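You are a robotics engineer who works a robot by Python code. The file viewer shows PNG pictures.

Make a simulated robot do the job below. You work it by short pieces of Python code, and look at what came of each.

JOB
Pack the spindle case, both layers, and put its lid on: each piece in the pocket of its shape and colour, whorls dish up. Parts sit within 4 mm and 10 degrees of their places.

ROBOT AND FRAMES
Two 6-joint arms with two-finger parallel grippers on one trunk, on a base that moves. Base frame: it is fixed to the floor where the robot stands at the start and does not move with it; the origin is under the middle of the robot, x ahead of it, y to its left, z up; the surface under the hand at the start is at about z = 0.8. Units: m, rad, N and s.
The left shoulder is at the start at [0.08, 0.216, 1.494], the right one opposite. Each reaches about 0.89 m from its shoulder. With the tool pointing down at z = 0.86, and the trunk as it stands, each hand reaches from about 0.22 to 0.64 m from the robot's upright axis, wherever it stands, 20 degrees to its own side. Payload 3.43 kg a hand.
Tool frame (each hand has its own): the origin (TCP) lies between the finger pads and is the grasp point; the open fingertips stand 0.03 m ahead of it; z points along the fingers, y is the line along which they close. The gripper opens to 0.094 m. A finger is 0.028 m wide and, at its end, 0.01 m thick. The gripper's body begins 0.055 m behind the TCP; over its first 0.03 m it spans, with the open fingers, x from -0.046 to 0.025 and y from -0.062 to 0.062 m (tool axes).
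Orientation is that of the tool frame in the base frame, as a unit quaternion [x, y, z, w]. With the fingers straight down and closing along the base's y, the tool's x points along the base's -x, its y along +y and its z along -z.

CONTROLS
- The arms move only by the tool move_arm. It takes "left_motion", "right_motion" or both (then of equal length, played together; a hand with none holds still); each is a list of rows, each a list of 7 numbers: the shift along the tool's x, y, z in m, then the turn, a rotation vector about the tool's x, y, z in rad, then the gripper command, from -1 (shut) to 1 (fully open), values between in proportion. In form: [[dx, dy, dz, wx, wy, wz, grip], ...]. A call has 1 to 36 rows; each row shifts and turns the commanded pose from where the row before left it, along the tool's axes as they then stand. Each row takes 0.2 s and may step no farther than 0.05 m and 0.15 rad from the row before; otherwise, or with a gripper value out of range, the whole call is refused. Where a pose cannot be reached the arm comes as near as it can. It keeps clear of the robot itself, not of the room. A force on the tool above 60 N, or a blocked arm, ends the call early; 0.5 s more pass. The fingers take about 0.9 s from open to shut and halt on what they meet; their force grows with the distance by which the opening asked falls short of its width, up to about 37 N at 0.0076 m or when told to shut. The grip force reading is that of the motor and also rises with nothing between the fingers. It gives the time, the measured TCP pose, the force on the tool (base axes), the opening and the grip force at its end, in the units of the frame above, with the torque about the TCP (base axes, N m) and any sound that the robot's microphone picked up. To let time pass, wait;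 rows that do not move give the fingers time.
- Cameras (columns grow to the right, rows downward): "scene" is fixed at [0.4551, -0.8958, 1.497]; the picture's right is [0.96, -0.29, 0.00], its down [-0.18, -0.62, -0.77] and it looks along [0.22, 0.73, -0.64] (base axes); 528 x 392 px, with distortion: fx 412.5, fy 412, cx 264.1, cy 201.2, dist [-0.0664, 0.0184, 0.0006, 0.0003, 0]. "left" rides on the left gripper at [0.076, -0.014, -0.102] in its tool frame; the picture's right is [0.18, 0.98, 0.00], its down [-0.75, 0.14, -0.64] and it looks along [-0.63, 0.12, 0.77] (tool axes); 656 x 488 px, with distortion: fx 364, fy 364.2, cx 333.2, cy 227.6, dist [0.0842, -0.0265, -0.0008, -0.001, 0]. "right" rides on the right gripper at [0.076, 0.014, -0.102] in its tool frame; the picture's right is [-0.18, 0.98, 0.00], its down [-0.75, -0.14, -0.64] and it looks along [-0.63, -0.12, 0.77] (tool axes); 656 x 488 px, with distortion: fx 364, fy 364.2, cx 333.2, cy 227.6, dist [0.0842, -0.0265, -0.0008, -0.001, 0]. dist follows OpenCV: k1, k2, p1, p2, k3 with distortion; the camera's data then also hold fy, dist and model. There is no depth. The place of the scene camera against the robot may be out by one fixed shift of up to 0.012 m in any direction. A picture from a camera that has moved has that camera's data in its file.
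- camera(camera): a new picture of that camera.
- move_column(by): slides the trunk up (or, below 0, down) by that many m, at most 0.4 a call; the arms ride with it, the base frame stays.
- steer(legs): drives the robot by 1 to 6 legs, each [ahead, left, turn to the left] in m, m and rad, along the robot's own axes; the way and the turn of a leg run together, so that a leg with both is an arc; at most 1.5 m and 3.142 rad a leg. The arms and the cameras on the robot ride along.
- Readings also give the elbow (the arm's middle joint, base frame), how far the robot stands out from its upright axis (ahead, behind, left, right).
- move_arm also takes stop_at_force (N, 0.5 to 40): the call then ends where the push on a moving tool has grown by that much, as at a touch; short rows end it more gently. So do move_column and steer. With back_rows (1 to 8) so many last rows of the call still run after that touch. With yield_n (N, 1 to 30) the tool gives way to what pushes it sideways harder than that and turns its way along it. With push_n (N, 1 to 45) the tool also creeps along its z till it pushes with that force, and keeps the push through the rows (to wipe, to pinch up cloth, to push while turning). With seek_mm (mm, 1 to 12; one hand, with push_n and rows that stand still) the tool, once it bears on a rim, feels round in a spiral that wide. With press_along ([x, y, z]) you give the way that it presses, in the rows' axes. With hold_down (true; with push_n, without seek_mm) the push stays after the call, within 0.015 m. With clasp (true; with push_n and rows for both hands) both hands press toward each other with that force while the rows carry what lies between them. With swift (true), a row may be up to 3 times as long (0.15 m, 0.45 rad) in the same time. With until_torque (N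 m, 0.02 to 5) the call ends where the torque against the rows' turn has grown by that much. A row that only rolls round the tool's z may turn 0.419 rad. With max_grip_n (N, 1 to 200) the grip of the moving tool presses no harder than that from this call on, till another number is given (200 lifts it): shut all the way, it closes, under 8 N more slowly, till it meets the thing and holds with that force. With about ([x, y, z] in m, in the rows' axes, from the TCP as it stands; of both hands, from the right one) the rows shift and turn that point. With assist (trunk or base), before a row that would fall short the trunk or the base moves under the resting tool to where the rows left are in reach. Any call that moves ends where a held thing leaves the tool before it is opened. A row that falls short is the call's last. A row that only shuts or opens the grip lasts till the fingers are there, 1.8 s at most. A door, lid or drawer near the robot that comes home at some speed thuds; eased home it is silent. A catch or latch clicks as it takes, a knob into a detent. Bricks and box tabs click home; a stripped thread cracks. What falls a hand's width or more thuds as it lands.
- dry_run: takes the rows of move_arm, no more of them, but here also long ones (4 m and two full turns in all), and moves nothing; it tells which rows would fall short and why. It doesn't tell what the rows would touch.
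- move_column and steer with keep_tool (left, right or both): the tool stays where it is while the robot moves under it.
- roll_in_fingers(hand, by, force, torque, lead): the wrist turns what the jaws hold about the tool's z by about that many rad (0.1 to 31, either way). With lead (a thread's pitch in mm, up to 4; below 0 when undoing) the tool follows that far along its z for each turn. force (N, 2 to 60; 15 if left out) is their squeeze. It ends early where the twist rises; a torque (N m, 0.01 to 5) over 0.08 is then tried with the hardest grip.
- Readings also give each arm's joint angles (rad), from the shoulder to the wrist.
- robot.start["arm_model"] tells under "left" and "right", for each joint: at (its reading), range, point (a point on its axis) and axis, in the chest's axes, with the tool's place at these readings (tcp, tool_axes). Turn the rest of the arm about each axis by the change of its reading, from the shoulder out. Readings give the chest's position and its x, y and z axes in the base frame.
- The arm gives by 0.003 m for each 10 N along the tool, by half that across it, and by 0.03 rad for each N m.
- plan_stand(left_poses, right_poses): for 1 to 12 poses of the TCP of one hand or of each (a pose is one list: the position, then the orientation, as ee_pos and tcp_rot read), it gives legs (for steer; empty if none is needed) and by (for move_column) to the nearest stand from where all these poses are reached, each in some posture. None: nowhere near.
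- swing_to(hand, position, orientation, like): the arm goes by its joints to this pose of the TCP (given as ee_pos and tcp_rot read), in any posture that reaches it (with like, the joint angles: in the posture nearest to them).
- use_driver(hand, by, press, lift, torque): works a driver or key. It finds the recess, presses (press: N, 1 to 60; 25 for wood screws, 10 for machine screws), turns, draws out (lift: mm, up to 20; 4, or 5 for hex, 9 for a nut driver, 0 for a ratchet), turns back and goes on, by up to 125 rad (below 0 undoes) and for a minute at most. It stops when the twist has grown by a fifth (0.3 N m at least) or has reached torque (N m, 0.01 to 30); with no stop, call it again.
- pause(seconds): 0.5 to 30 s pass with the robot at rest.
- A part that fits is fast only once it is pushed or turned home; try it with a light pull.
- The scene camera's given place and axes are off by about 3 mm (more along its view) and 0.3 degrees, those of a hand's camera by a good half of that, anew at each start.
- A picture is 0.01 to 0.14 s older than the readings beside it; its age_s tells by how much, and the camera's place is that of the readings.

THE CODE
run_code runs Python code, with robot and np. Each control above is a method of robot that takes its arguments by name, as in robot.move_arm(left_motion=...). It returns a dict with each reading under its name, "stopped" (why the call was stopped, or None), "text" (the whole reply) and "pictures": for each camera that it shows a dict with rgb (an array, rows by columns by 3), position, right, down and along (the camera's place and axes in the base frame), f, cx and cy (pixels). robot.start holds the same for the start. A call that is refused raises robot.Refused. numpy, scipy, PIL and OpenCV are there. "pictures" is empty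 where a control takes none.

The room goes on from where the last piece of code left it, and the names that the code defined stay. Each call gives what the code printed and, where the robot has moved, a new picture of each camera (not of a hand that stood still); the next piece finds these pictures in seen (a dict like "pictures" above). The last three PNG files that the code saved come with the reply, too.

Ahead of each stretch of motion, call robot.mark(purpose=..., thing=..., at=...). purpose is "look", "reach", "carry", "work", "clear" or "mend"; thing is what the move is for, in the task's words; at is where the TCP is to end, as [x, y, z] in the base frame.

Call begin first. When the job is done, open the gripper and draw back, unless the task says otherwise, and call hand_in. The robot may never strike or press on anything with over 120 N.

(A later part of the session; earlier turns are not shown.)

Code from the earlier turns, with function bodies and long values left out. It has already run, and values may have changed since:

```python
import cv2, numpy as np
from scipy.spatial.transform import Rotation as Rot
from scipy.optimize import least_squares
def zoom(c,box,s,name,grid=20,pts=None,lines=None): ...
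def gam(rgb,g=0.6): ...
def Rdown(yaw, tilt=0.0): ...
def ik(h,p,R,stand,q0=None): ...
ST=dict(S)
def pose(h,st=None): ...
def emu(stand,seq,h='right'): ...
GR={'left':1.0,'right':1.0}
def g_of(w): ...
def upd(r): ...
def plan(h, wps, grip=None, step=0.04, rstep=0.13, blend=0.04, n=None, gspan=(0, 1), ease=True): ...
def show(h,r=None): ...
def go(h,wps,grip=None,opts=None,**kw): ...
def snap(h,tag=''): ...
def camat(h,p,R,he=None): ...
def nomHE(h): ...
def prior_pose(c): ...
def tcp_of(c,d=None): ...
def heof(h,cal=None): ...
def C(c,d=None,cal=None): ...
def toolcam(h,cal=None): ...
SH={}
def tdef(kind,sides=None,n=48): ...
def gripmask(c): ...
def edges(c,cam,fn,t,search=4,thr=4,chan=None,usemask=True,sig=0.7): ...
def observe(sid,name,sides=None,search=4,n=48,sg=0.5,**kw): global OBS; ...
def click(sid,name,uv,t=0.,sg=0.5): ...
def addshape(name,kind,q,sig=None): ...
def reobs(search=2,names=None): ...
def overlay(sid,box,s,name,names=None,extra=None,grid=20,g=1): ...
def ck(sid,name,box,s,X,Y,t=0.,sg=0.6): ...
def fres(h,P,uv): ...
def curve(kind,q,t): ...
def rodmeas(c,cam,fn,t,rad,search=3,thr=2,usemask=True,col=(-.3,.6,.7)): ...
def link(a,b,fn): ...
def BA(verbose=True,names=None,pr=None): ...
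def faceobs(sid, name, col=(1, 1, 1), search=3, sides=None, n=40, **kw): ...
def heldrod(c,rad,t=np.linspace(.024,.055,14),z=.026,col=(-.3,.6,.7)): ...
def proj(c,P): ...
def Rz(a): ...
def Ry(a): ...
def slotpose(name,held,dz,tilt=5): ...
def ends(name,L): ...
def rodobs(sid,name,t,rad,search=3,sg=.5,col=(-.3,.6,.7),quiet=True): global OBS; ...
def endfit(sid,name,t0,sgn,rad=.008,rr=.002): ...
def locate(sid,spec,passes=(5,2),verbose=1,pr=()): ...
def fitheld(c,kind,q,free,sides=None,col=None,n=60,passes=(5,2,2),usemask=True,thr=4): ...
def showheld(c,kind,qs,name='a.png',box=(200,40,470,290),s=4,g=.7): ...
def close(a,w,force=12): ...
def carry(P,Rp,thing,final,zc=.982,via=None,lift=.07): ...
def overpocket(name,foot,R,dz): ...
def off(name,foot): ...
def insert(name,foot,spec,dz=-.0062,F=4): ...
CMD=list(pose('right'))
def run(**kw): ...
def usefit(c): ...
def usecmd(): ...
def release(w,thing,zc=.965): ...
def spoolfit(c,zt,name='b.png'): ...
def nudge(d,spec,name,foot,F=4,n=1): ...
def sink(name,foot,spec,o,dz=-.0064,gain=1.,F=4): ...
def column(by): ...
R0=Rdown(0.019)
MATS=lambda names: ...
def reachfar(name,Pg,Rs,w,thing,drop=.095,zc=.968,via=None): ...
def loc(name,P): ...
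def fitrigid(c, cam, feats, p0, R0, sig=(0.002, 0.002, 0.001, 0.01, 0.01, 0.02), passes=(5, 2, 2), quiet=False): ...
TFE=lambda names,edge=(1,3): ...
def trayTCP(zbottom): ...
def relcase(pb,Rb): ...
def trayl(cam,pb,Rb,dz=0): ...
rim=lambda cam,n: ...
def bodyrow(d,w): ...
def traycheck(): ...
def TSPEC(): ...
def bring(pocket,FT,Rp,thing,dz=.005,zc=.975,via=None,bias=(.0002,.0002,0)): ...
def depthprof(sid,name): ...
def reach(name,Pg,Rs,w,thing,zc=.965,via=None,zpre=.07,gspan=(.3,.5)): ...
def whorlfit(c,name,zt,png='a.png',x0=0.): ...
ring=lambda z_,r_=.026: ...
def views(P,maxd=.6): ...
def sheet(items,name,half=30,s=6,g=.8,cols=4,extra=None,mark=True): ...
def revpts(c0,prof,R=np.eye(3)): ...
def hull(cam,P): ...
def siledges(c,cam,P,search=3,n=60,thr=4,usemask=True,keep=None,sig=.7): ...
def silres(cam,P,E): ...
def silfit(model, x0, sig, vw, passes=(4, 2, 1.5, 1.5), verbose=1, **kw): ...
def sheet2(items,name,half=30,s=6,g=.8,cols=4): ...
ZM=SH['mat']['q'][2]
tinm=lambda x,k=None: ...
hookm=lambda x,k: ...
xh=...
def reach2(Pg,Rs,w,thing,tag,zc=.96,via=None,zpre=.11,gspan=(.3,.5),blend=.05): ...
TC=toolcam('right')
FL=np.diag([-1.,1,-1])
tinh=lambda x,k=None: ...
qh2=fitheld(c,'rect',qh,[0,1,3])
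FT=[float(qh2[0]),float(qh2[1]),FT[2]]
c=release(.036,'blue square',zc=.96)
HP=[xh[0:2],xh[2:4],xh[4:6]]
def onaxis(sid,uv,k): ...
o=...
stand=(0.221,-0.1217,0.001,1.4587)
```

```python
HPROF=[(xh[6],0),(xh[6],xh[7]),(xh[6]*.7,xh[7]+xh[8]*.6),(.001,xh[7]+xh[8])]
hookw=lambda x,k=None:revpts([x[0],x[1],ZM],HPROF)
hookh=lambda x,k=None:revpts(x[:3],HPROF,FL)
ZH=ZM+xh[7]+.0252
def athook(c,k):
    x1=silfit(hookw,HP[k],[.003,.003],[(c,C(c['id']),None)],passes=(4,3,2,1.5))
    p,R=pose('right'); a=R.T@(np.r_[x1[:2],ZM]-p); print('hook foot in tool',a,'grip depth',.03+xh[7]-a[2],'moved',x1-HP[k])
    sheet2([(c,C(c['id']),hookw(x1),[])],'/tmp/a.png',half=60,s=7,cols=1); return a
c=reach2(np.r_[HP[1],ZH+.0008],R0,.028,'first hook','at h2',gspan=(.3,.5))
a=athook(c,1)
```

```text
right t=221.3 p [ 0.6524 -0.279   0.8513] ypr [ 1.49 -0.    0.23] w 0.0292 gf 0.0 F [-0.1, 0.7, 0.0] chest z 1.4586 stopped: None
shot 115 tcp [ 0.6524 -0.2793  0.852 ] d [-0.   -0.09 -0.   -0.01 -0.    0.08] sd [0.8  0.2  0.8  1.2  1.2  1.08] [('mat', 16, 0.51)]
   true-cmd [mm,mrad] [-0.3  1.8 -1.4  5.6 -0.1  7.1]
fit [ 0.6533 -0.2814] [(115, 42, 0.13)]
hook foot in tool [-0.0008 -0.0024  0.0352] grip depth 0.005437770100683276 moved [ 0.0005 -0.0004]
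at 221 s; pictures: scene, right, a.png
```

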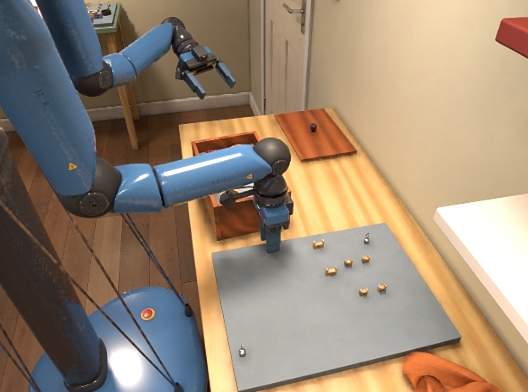

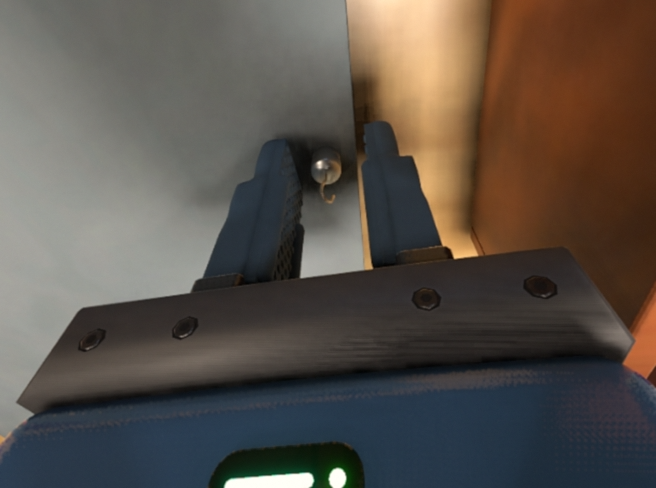

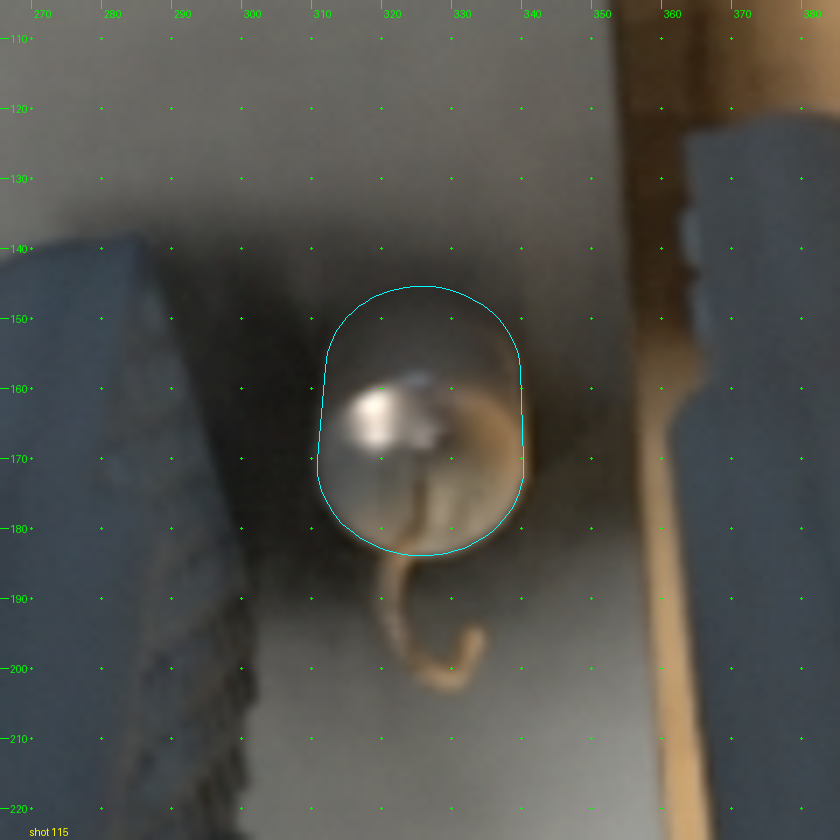

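```python
def closehook(a,dz=0):
    rows=[[0,0,0,0,0,0,-1]]; d=np.array([a[0]*.8 if abs(a[0])>.002 else 0,a[1]*.85,dz])
    if np.abs(d).max()>.0006: rows=[[*map(float,d),0,0,0,g_of(.019)]]+rows
    else: d=d*0
    p,R=pose('right'); r=run(right_motion=rows,max_grip_n=10)
    ST['right_ee_pos']=p+R@d; ST['right_tcp_rot']=Rot.from_matrix(R).as_quat()
    c=snap('right','closed'); x0=[a[0]-d[0],0,a[2]-d[2]]
    x=silfit(hookh,x0,[.002,.001,.0007],[(c,TC,None)],passes=(3,2,1.5),usemask=False,keep=lambda p,n:abs(n[1])>.45)
    sheet2([(c,TC,hookh(x),[])],'/tmp/a.png',half=45,s=9,cols=1,g=.6); return c,x
c,xk=closehook(a,dz=-.0004)
```

```text
right t=223.5 p [ 0.6522 -0.283   0.8528] ypr [1.49 0.11 0.23] w 0.0111 gf 14.7 F [-0.6, -0.3, 1.4] chest z 1.4586 stopped: None
fit [ 0.0009 -0.0001  0.0355] [(116, 15, 0.08)]
at 224 s; pictures: scene, right, a.png
```

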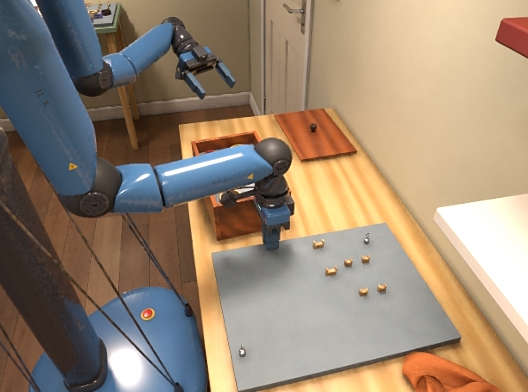

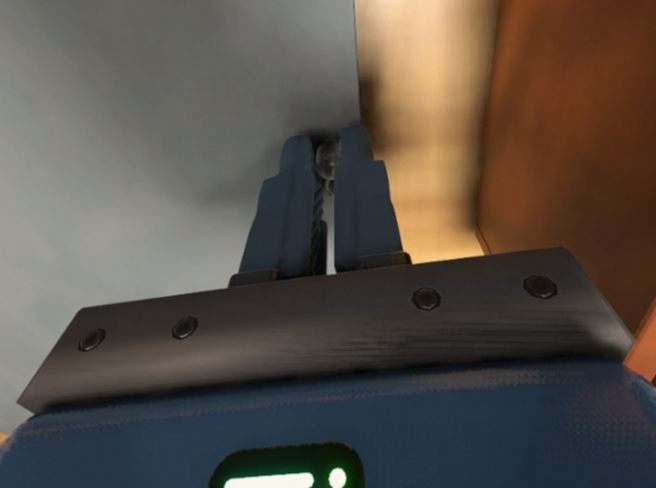

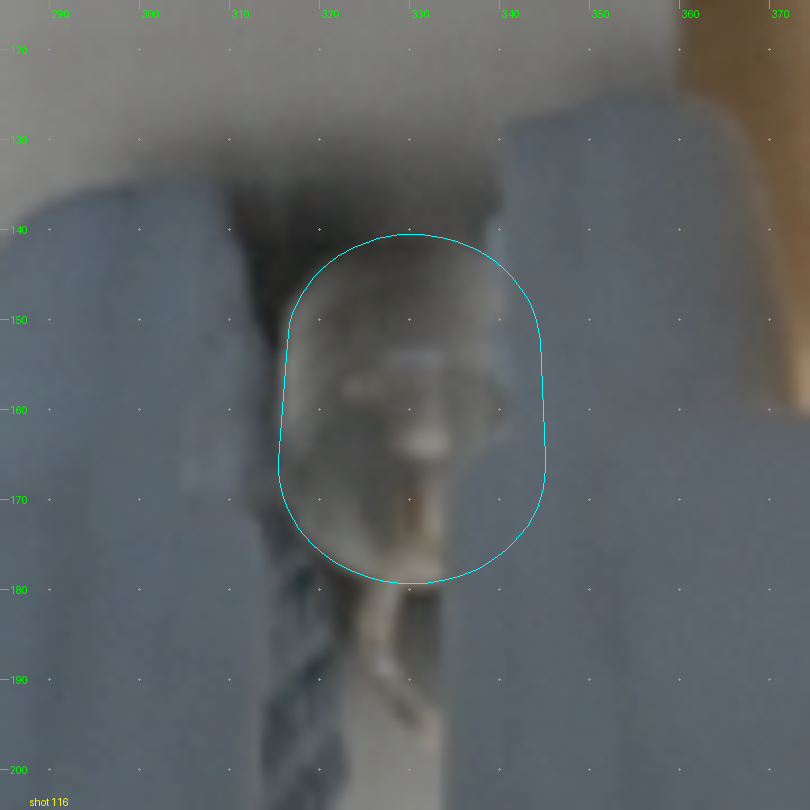

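```python
FT=[float(xk[0]),0.,.0356]
c,o=bring('v3',FT,R0,'first hook',zc=.96,bias=(-.0003,.0008,.0002))
def hookin(c,pk,x0):
    x=silfit(hookh,x0,[.002,.0005,.0004],[(c,TC,None)],passes=(2,1.5),usemask=False,keep=lambda p,n:abs(n[1])>.45)
    p,R=pose('right'); PKc=(curve('circle',SH[pk]['q'],np.linspace(0,2*np.pi,60))-p)@R
    sheet2([(c,TC,hookh(x),[PKc]),(c,TC,hookh(x)*0+hookh(x).mean(0)+np.random.randn(288,3)*1e-6,[])],'/tmp/a.png',half=40,s=8,cols=2,g=.6); return x
xk=hookin(c,'v3',FT)
```

```text
right t=226.5 p [ 0.675  -0.0381  0.9128] ypr [1.49 0.11 0.23] w 0.011 gf 14.6 F [-0.1, -0.3, -1.0] chest z 1.4586 stopped: None
shot 117 tcp [ 0.6756 -0.0394  0.9138] d [-0.17 -0.66  0.84  0.35 -0.21 -0.01] sd [0.21 0.21 0.2  0.96 1.18 0.98] [('v1', 16, 0.23), ('v2', 11, 0.23), ('rimI', 44, 0.53), ('rimO', 13, 0.2)]
   true-cmd [mm,mrad] [-1.   2.1  0.5  6.1  2.3  7.3]
foot rel. pocket [-0.8  1.5  5.3]
fit [ 0.0008 -0.0002  0.0355] [(117, 18, 0.07)]
at 227 s; pictures: scene, right, a.png
```

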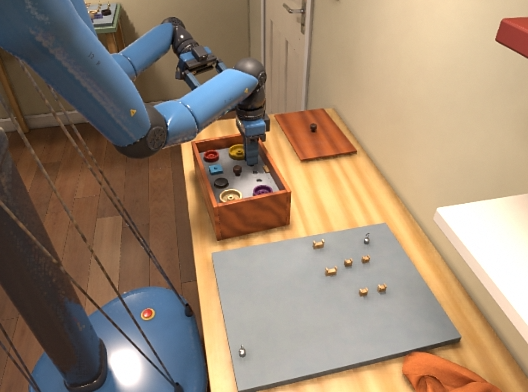

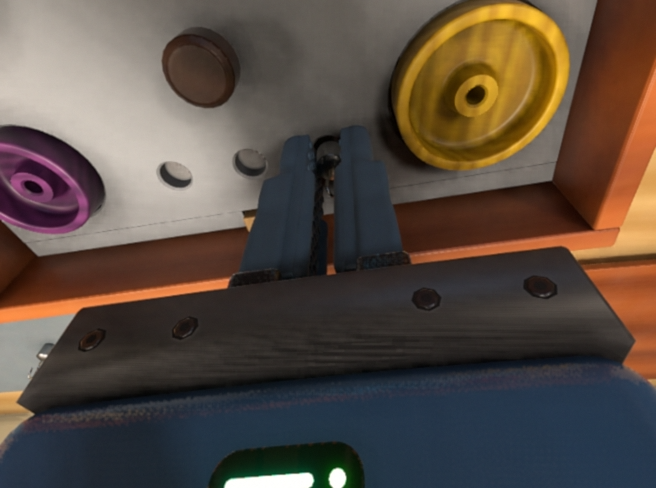

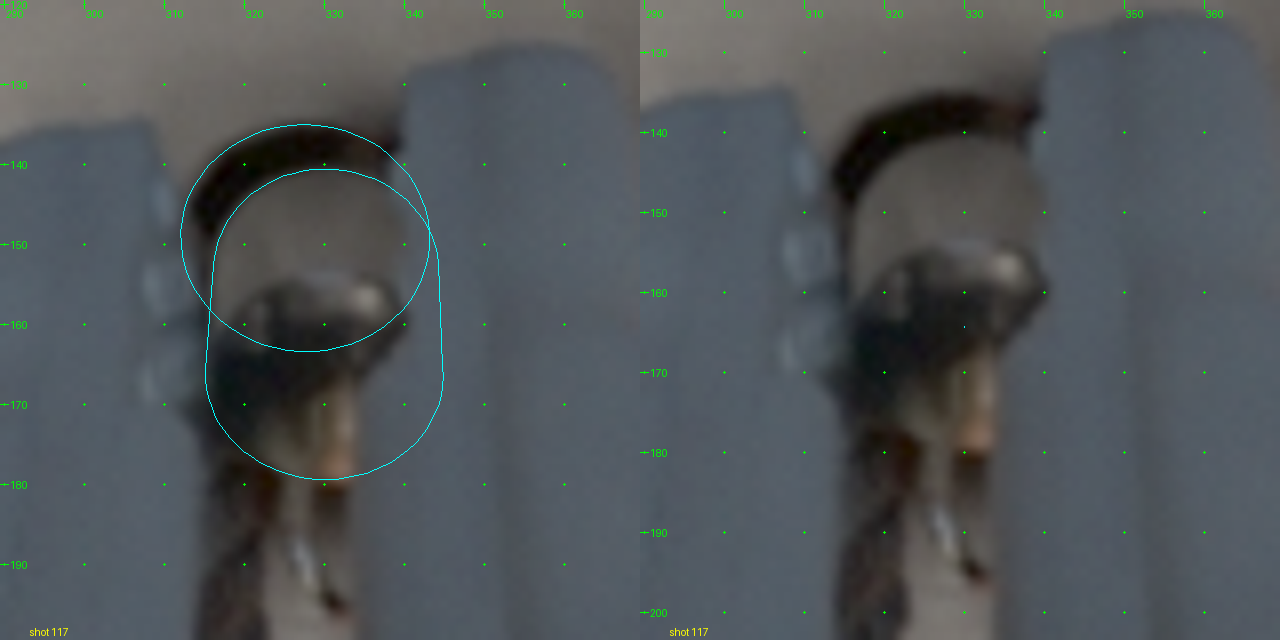

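```python
FT=[.0008,-.0001,.0356]; o=off('v3',FT)
c,o,r=sink('v3',FT,TSPEC(),o,gain=.75,F=2.5,dz=-.0034)
xk=hookin(c,'v3',FT)
```

```text
right t=227.6 p [ 0.6764 -0.0397  0.9089] ypr [1.49 0.11 0.23] w 0.0108 gf 13.4 F [-0.5, 0.1, 0.2] chest z 1.4586 stopped: stopped in row 3 (right hand): the force on the tool changed by as much as was asked; the commanded pose now lies on the row's line, as far along as the tool got
   true-cmd [mm,mrad] [-0.2  1.7  0.9  6.4  2.2  7.2]
   foot rel. pocket [ 0.6 -0.1  1.3]
fit [-0.      0.0001  0.0361] [(118, 19, 0.32)]
at 228 s; pictures: scene, right, a.png
```

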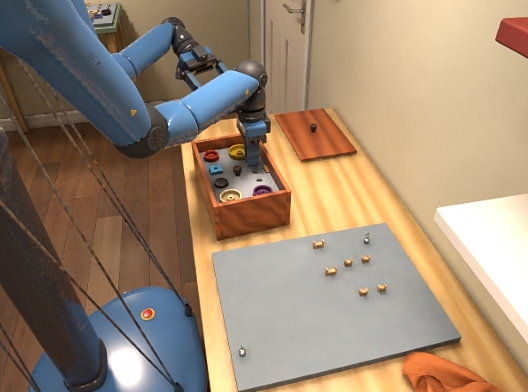

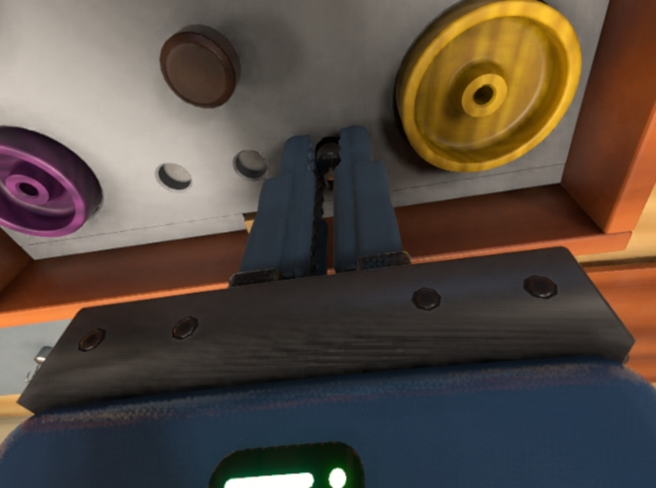

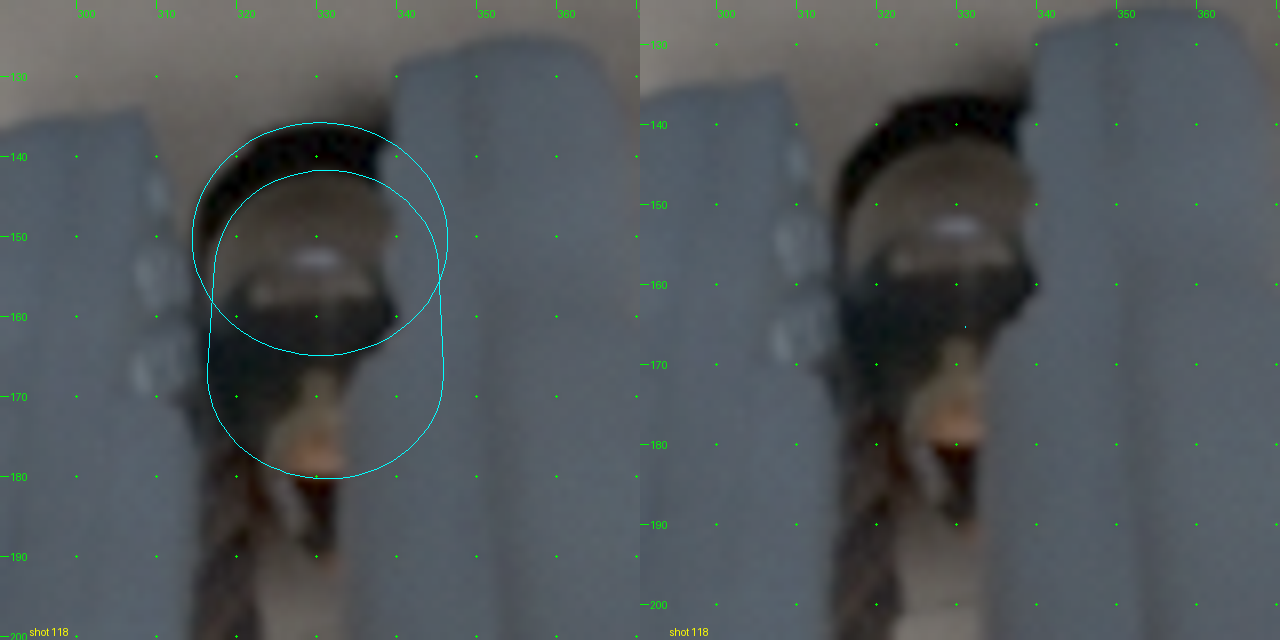

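```python
robot.mark(purpose='mend',thing='first hook',at=[float(v) for v in overpocket('v3',FT,R0,-.0034)])
FT=[-.0001,0.,.0355]; o=off('v3',FT); print(o)
p,R=pose('right'); g=GR['right']
rows=[[*map(float,R.T@[-.0010,0,0]),0,0,0,g],[*map(float,R.T@[0,0,-.0024]),0,0,0,g],[*map(float,R.T@[0,0,-.0022]),0,0,0,g]]
r=run(right_motion=rows,stop_at_force=2.5)
c=snap('right','in v3'); locate(c['id'],TSPEC(),verbose=0); usefit(c); o=off('v3',FT); print('foot rel. pocket',(o*1e3).round(1))
xk=hookin(c,'v3',FT)
```

```text
[0.0015 0.     0.0013]
right t=228.7 p [ 0.675  -0.0401  0.9052] ypr [1.49 0.11 0.23] w 0.0108 gf 13.7 F [0.0, 0.4, 0.7] chest z 1.4586 stopped: None
   true-cmd [mm,mrad] [-0.6  1.1  1.   5.   2.6  8.3]
foot rel. pocket [ 0.1 -0.7 -3.2]
fit [-0.0003  0.0001  0.0355] [(119, 15, 0.37)]
at 229 s; pictures: scene, right, a.png
```

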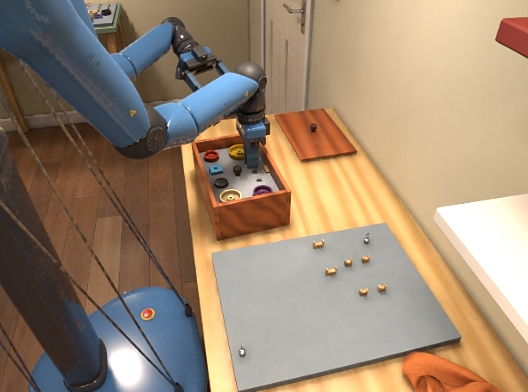

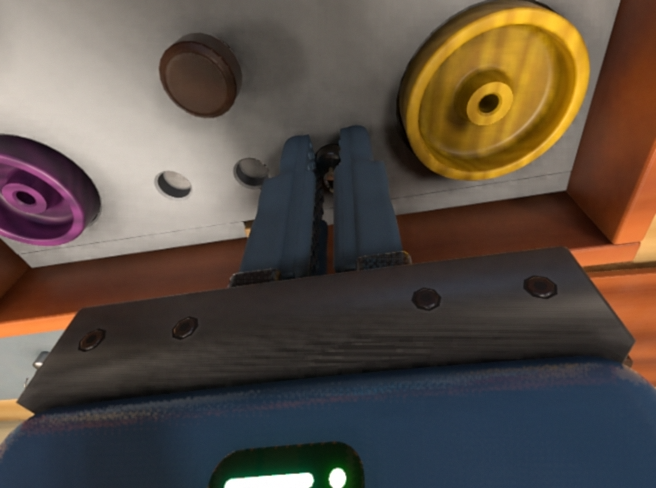

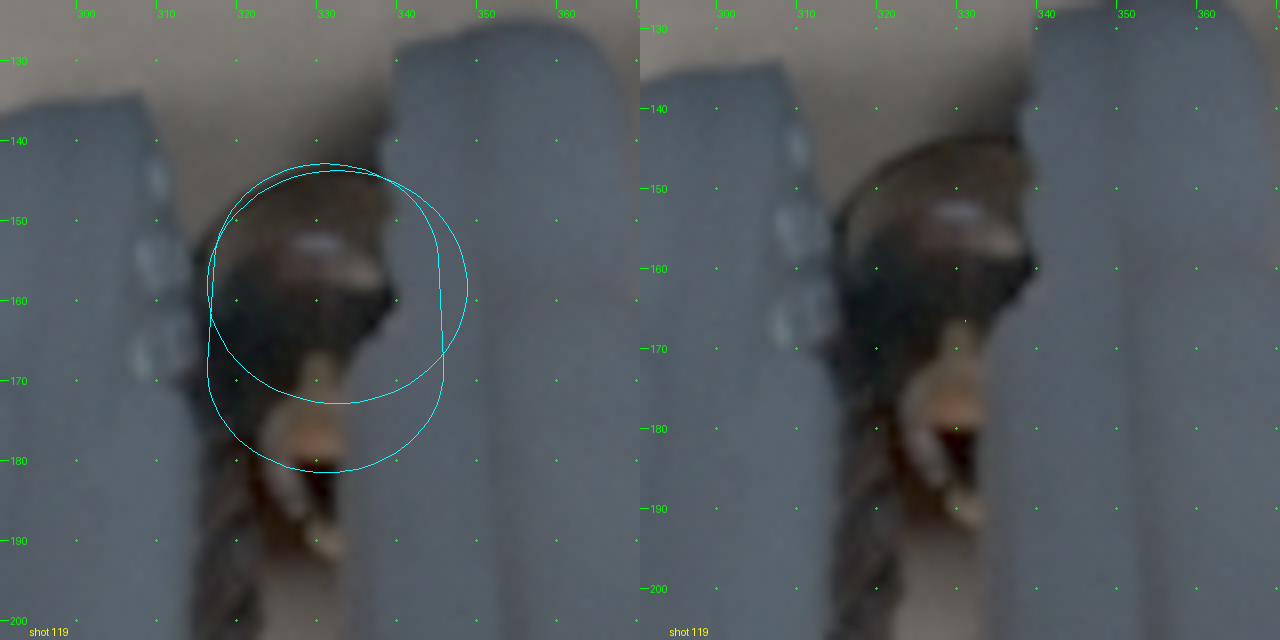

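```python
c=release(.021,'first hook',zc=.96)
locate(c['id'],TSPEC(),verbose=0); p,R=tcp_of(c)
hk=lambda x,k=None:revpts(x[:3],HPROF)
def seated(c,pk,name='/tmp/a.png'):
    q=SH[pk]['q']; sheet2([(c,C(c['id']),hk([q[0],q[1],q[2]-.008]),[curve('circle',q,np.linspace(0,2*np.pi,60))]),(c,C(c['id']),np.r_[q[:2],q[2]-.003]+np.random.randn(288,3)*1e-6,[])],name,half=40,s=8,cols=2,g=.6)
seated(c,'v3')
```

```text
right t=229.6 p [ 0.6751 -0.0399  0.9052] ypr [ 1.49 -0.    0.23] w 0.0207 gf 0.0 F [-0.3, 0.2, 0.8] chest z 1.4586 stopped: None
at 230 s; pictures: scene, right, a.png
```

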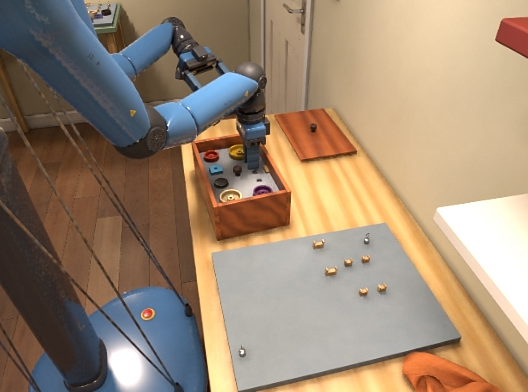

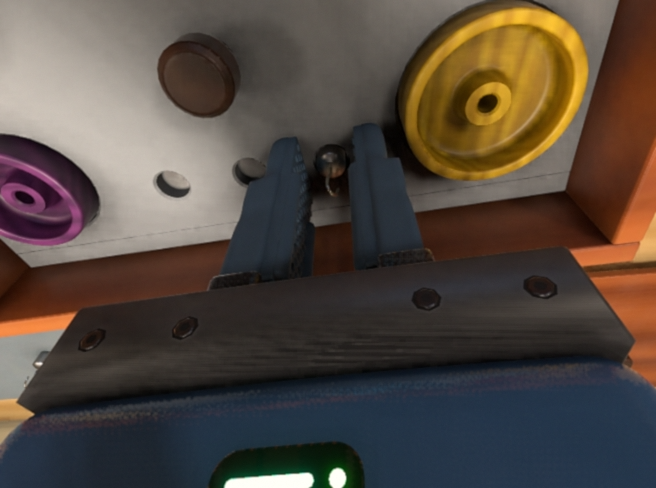

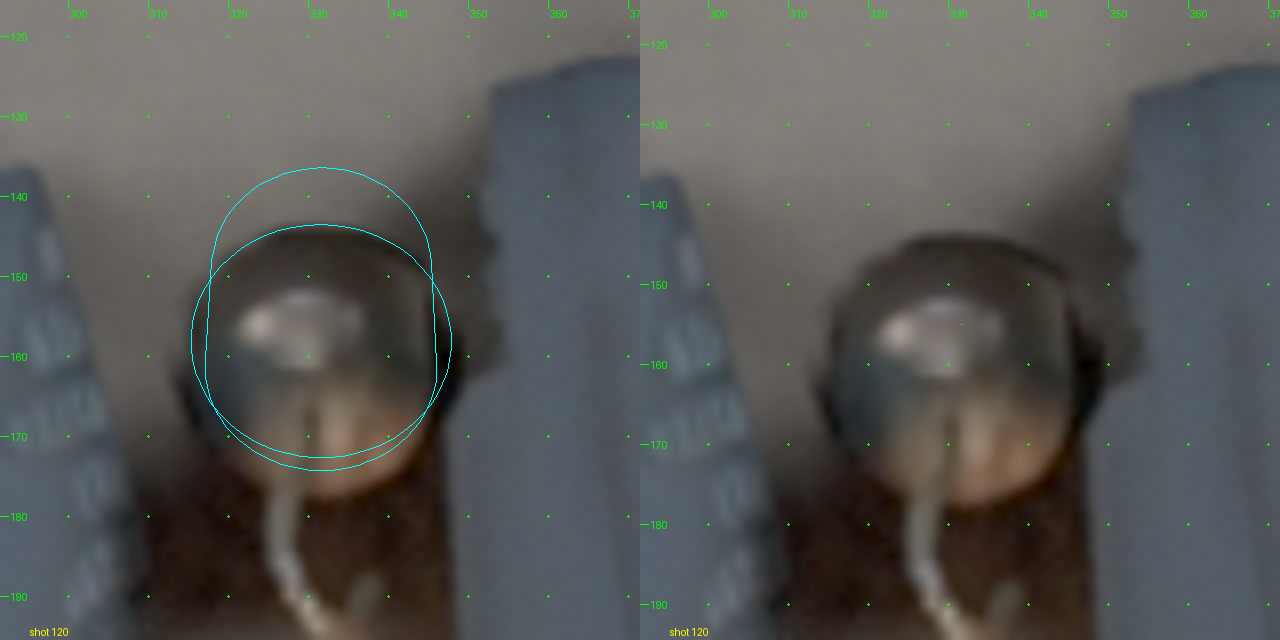

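```python
tt=np.linspace(0,2*np.pi,60)
ex=[]
for n in('v1','v2'):
    q=SH[n]['q']
    for d in (0,.005,.008): ex.append(curve('circle',q-[0,0,d,0],tt))
sheet([(78,SH['v1']['q'][:3]),(78,SH['v2']['q'][:3]),(c['id'],SH['v1']['q'][:3]),(c['id'],SH['v2']['q'][:3])],'/tmp/a.png',half=30,s=9,g=.8,cols=2,extra=ex,mark=False)
x=silfit(hk,[*SH['v3']['q'][:2],.8678],[.002,.002,.002],[(c,C(c['id']),None)],passes=(3,2,1.5),usemask=False,keep=lambda p,n:n[1]>-.1); print(x-SH['v3']['q'][:3])
```

```text
fit [ 0.6714 -0.0406  0.8738] [(120, 31, 0.19)]
[-0.0041  0.      0.0008]
at 230 s; pictures: a.png
```

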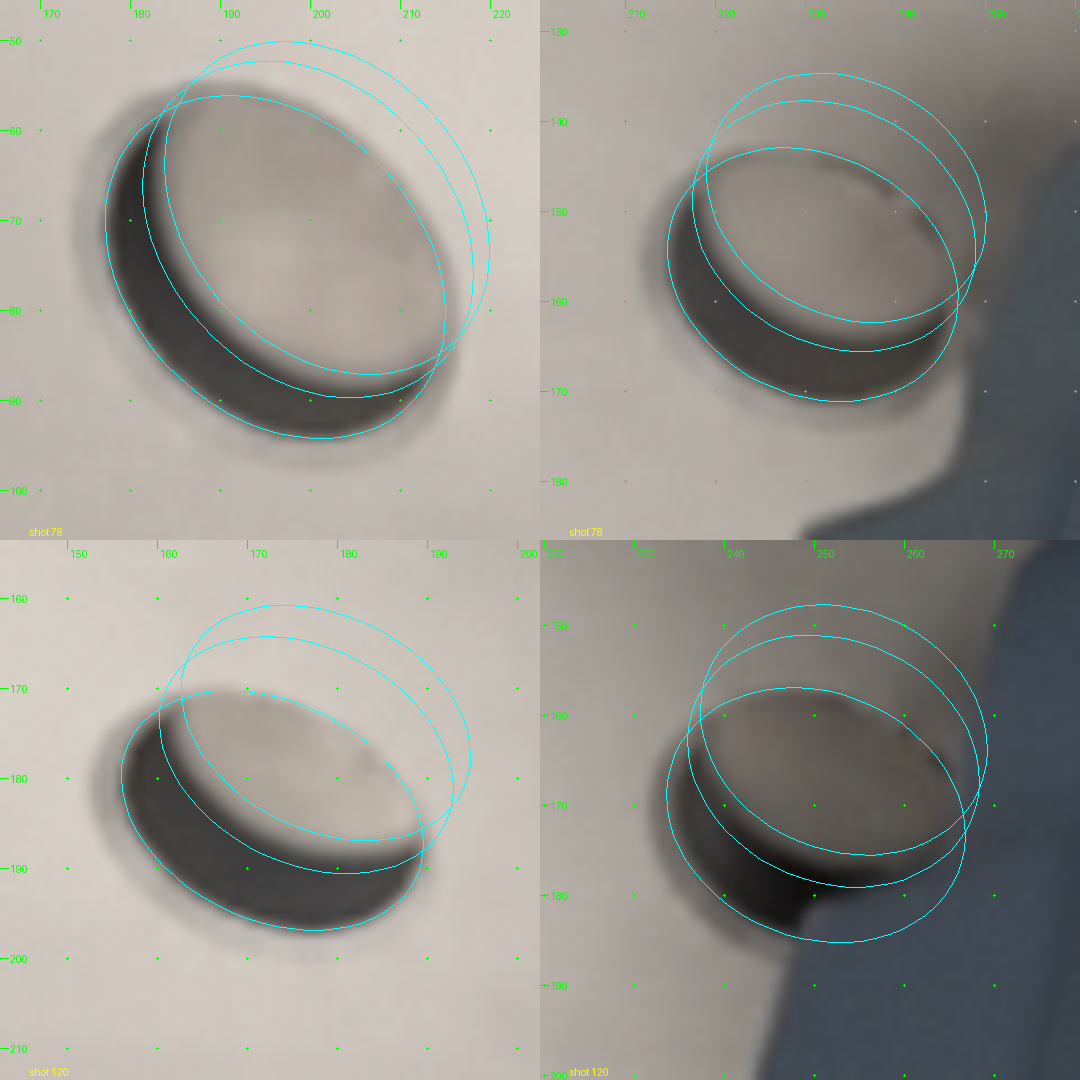

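```python
p,R=usecmd(); Pg=np.r_[HP[2],ZH+.0003]-np.array([0,.0008,0]); drop=.06; Ph=Pg+[0,0,drop]
wps=[(np.r_[p[:2],.962],R),([.76,-.20,.962],R0),(Ph,R0)]
rows=plan('right',wps,g_of(.028),gspan=(.3,.5),blend=.05); t=robot.dry_run(right_motion=rows)['text']; print(t)
if 'fall short' not in t:
    robot.mark(purpose='reach',thing='second hook',at=[float(v) for v in Pg]); r=run(right_motion=rows)
    c=snap('right','over h3'); locate(c['id'],MATS(['mat'])); p,R=usefit(c); a=athook(c,2)
```

```text
every row is in reach
right t=232.7 p [ 0.8647 -0.3306  0.9132] ypr [1.6  0.34 0.23] w 0.0281 gf 0.0 F [0.2, 0.4, 0.2] chest z 1.4586 stopped: None
shot 121 tcp [ 0.8647 -0.3313  0.9131] d [-0.71 -0.48 -0.62  0.33  0.21 -0.55] sd [0.53 0.3  0.65 1.12 1.18 1.06] [('mat', 41, 0.14)]
   true-cmd [mm,mrad] [-0.2  2.4  0.2  3.9  4.6  8.9]
fit [ 0.8647 -0.333 ] [(121, 48, 0.14)]
hook foot in tool [-0.0003 -0.002   0.0964] grip depth -0.055740130174613926 moved [-0.0003 -0.    ]
at 233 s; pictures: scene, right, a.png
```

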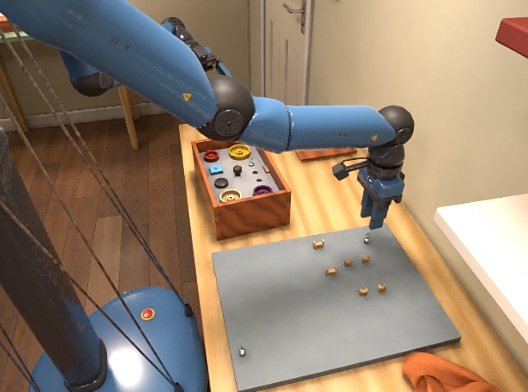

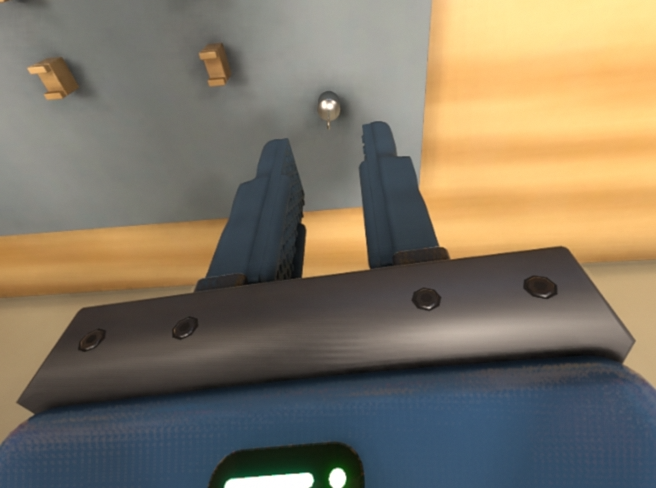

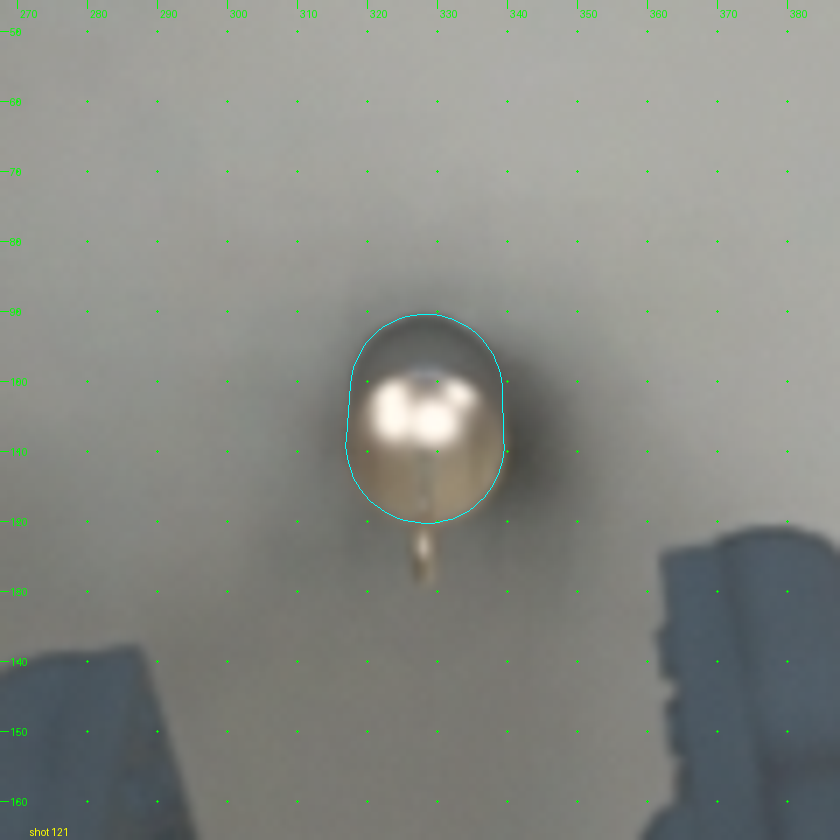

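```python
CMD[0]=CMD[0]+np.array([-.0002,.0015,0])
column(-(a[2]-.0355))
c=snap('right','at h3'); locate(c['id'],MATS(['mat'])); p,R=usefit(c); a=athook(c,2)
```

```text
right t=234.0 p [ 0.8644 -0.3308  0.8526] ypr [1.6  0.34 0.12] w 0.0281 gf 0.0 F [0.7, -0.3, -0.6] chest z 1.4 stopped: None
shot 122 tcp [ 0.8649 -0.3314  0.8529] d [ 0.11 -0.52 -0.   -0.07 -0.1   0.22] sd [0.61 0.26 0.57 1.16 1.19 1.13] [('mat', 26, 0.09)]
   true-cmd [mm,mrad] [0.1 0.8 0.9 3.7 4.1 8.1]
fit [ 0.865  -0.3329] [(122, 56, 0.23)]
hook foot in tool [-0.0002 -0.0017  0.0361] grip depth 0.0045362928282085754 moved [-0. -0.]
at 234 s; pictures: scene, right, left, a.png
```

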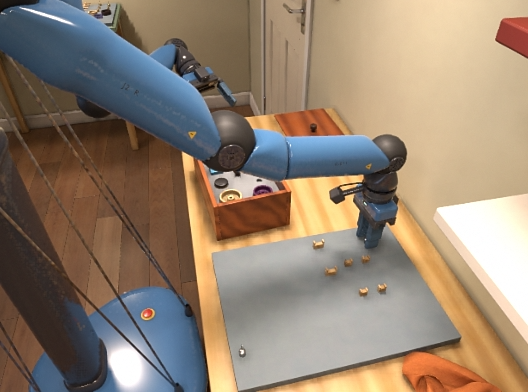

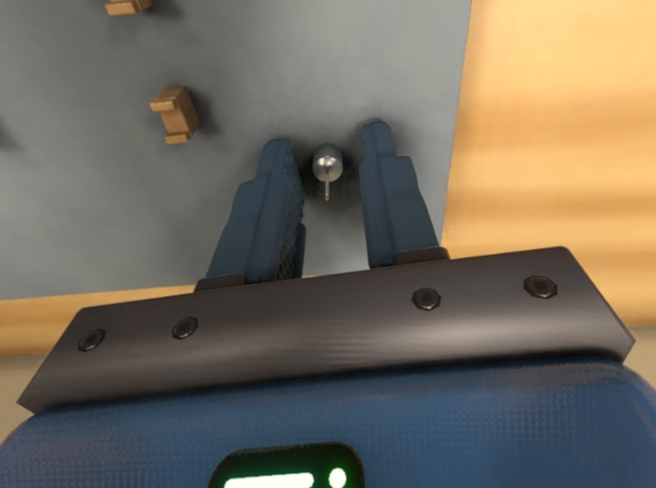

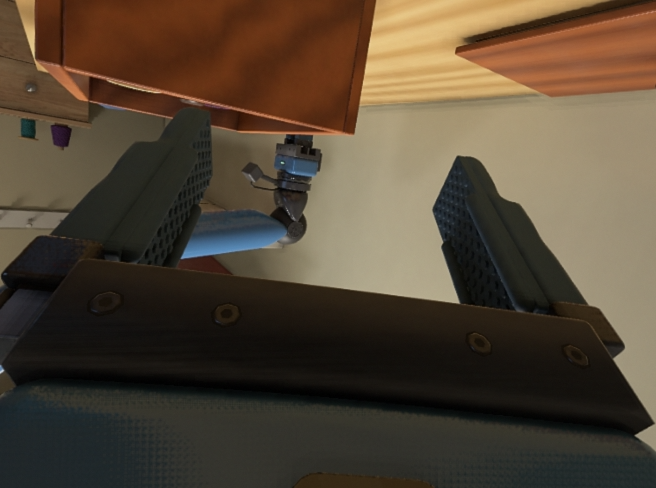

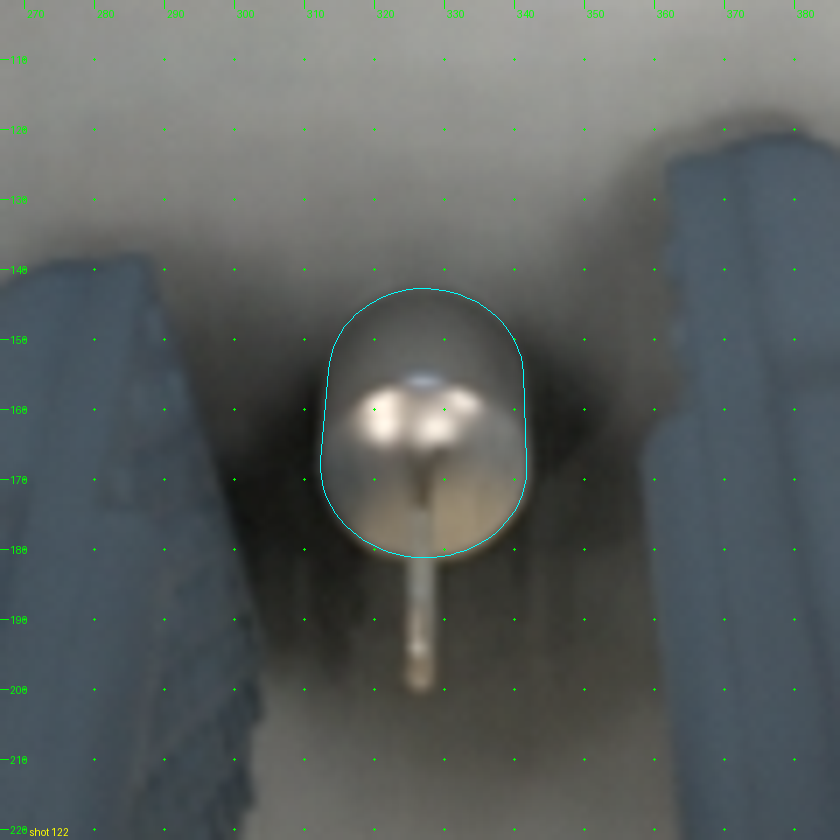

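```python
cL=snap('left','lid side'); print(cL['id'])
c,xk=closehook(np.array([a[0],a[1]*.75,a[2]]),dz=.0004)
zoom(gam(cL['rgb'],.7),(430,0,656,130),6,'/tmp/b.png',grid=10)
```

```text
123
right t=235.6 p [ 0.8652 -0.3329  0.8527] ypr [1.6  0.46 0.12] w 0.0111 gf 6.7 F [0.1, -0.8, -0.4] chest z 1.4 stopped: None
fit [ 0.0001 -0.0003  0.0351] [(124, 16, 0.11)]
at 236 s; pictures: scene, right, a.png, b.png
```

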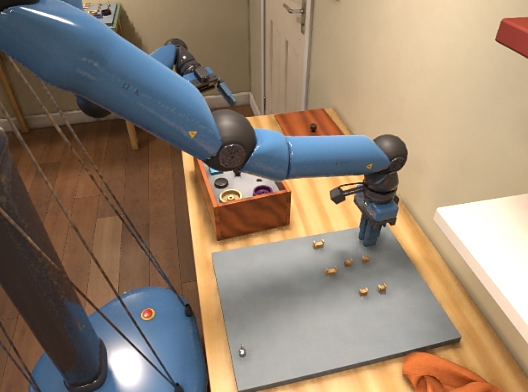

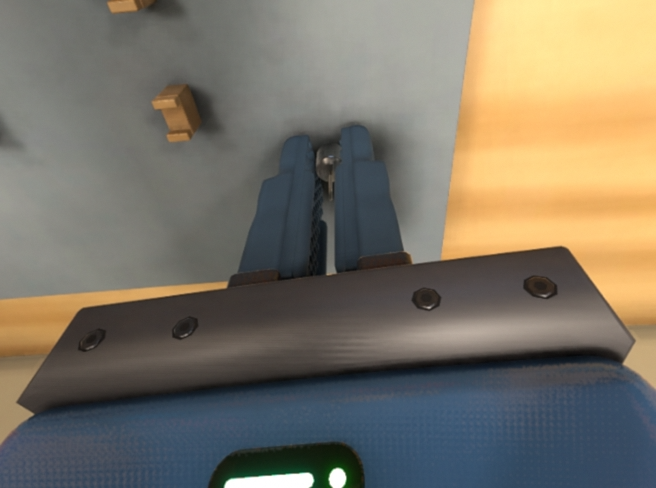

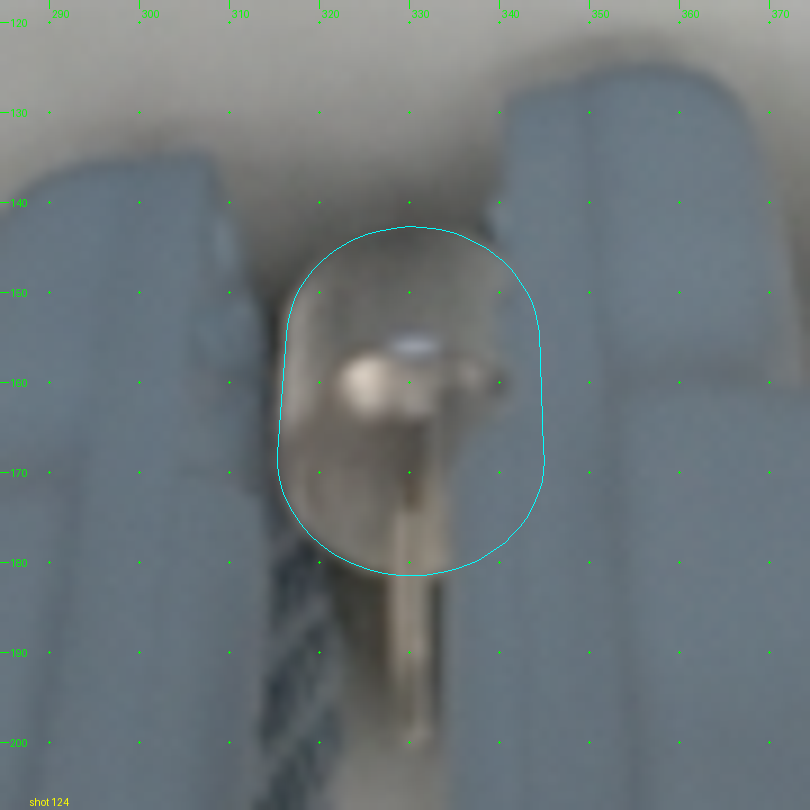

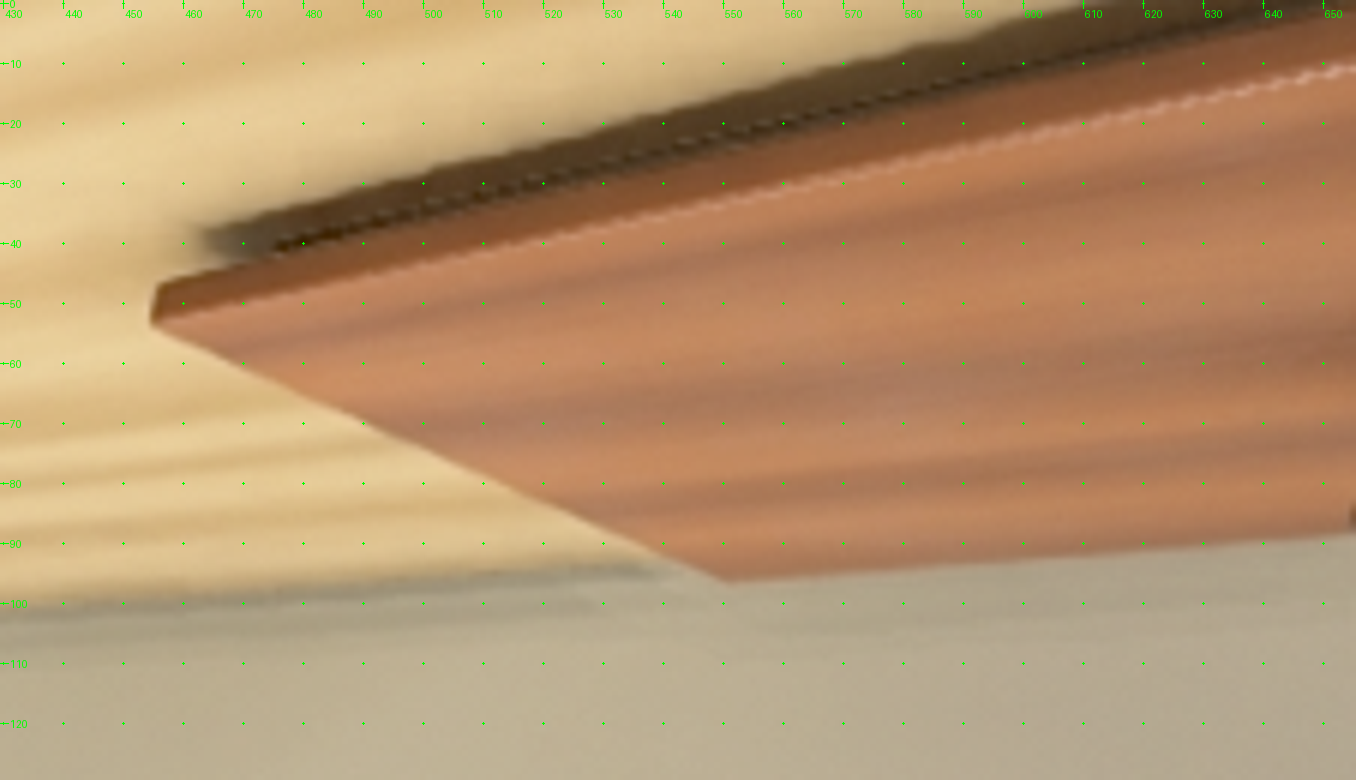

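```python
FT=[float(xk[0]),-.0001,.0354]
robot.mark(purpose='carry',thing='second hook',at=[float(v) for v in overpocket('v2',FT,R0,-.0034)])
column(1.4586-ST['chest position'][2]+.001)
via=[([.79,-.23,.962],R0)]
p,R=usecmd(); t=robot.dry_run(right_motion=plan('right',via+[([.676,-.076,.96],R0)]))['text']; print(t)
if 'fall short' not in t:
    c,o=bring('v2',FT,R0,'second hook',zc=.96,via=via,bias=(-.0003,.0003,.0005))
    xk=hookin(c,'v2',FT)
```

```text
right t=236.9 p [ 0.8644 -0.3336  0.9118] ypr [1.6  0.46 0.12] w 0.0111 gf 6.9 F [-0.5, 0.7, -0.1] chest z 1.4586 stopped: None
every row is in reach
right t=239.7 p [ 0.6746 -0.0751  0.9158] ypr [1.6  0.46 0.12] w 0.0111 gf 6.6 F [0.4, 0.4, 0.1] chest z 1.4586 stopped: None
shot 125 tcp [ 0.6753 -0.0757  0.9149] d [ 0.48  0.03 -0.28  0.56  0.06 -0.3 ] sd [0.23 0.24 0.23 0.93 1.19 0.99] [('v1', 12, 0.35), ('rimI', 29, 0.21), ('rimO', 7, 0.07)]
   true-cmd [mm,mrad] [-1.3  0.5  2.1  3.1  6.6  8.6]
foot rel. pocket [-1.2  0.3  6.6]
fit [ 0.0002 -0.0002  0.0353] [(125, 15, 0.07)]
at 240 s; pictures: scene, right, left, a.png
```

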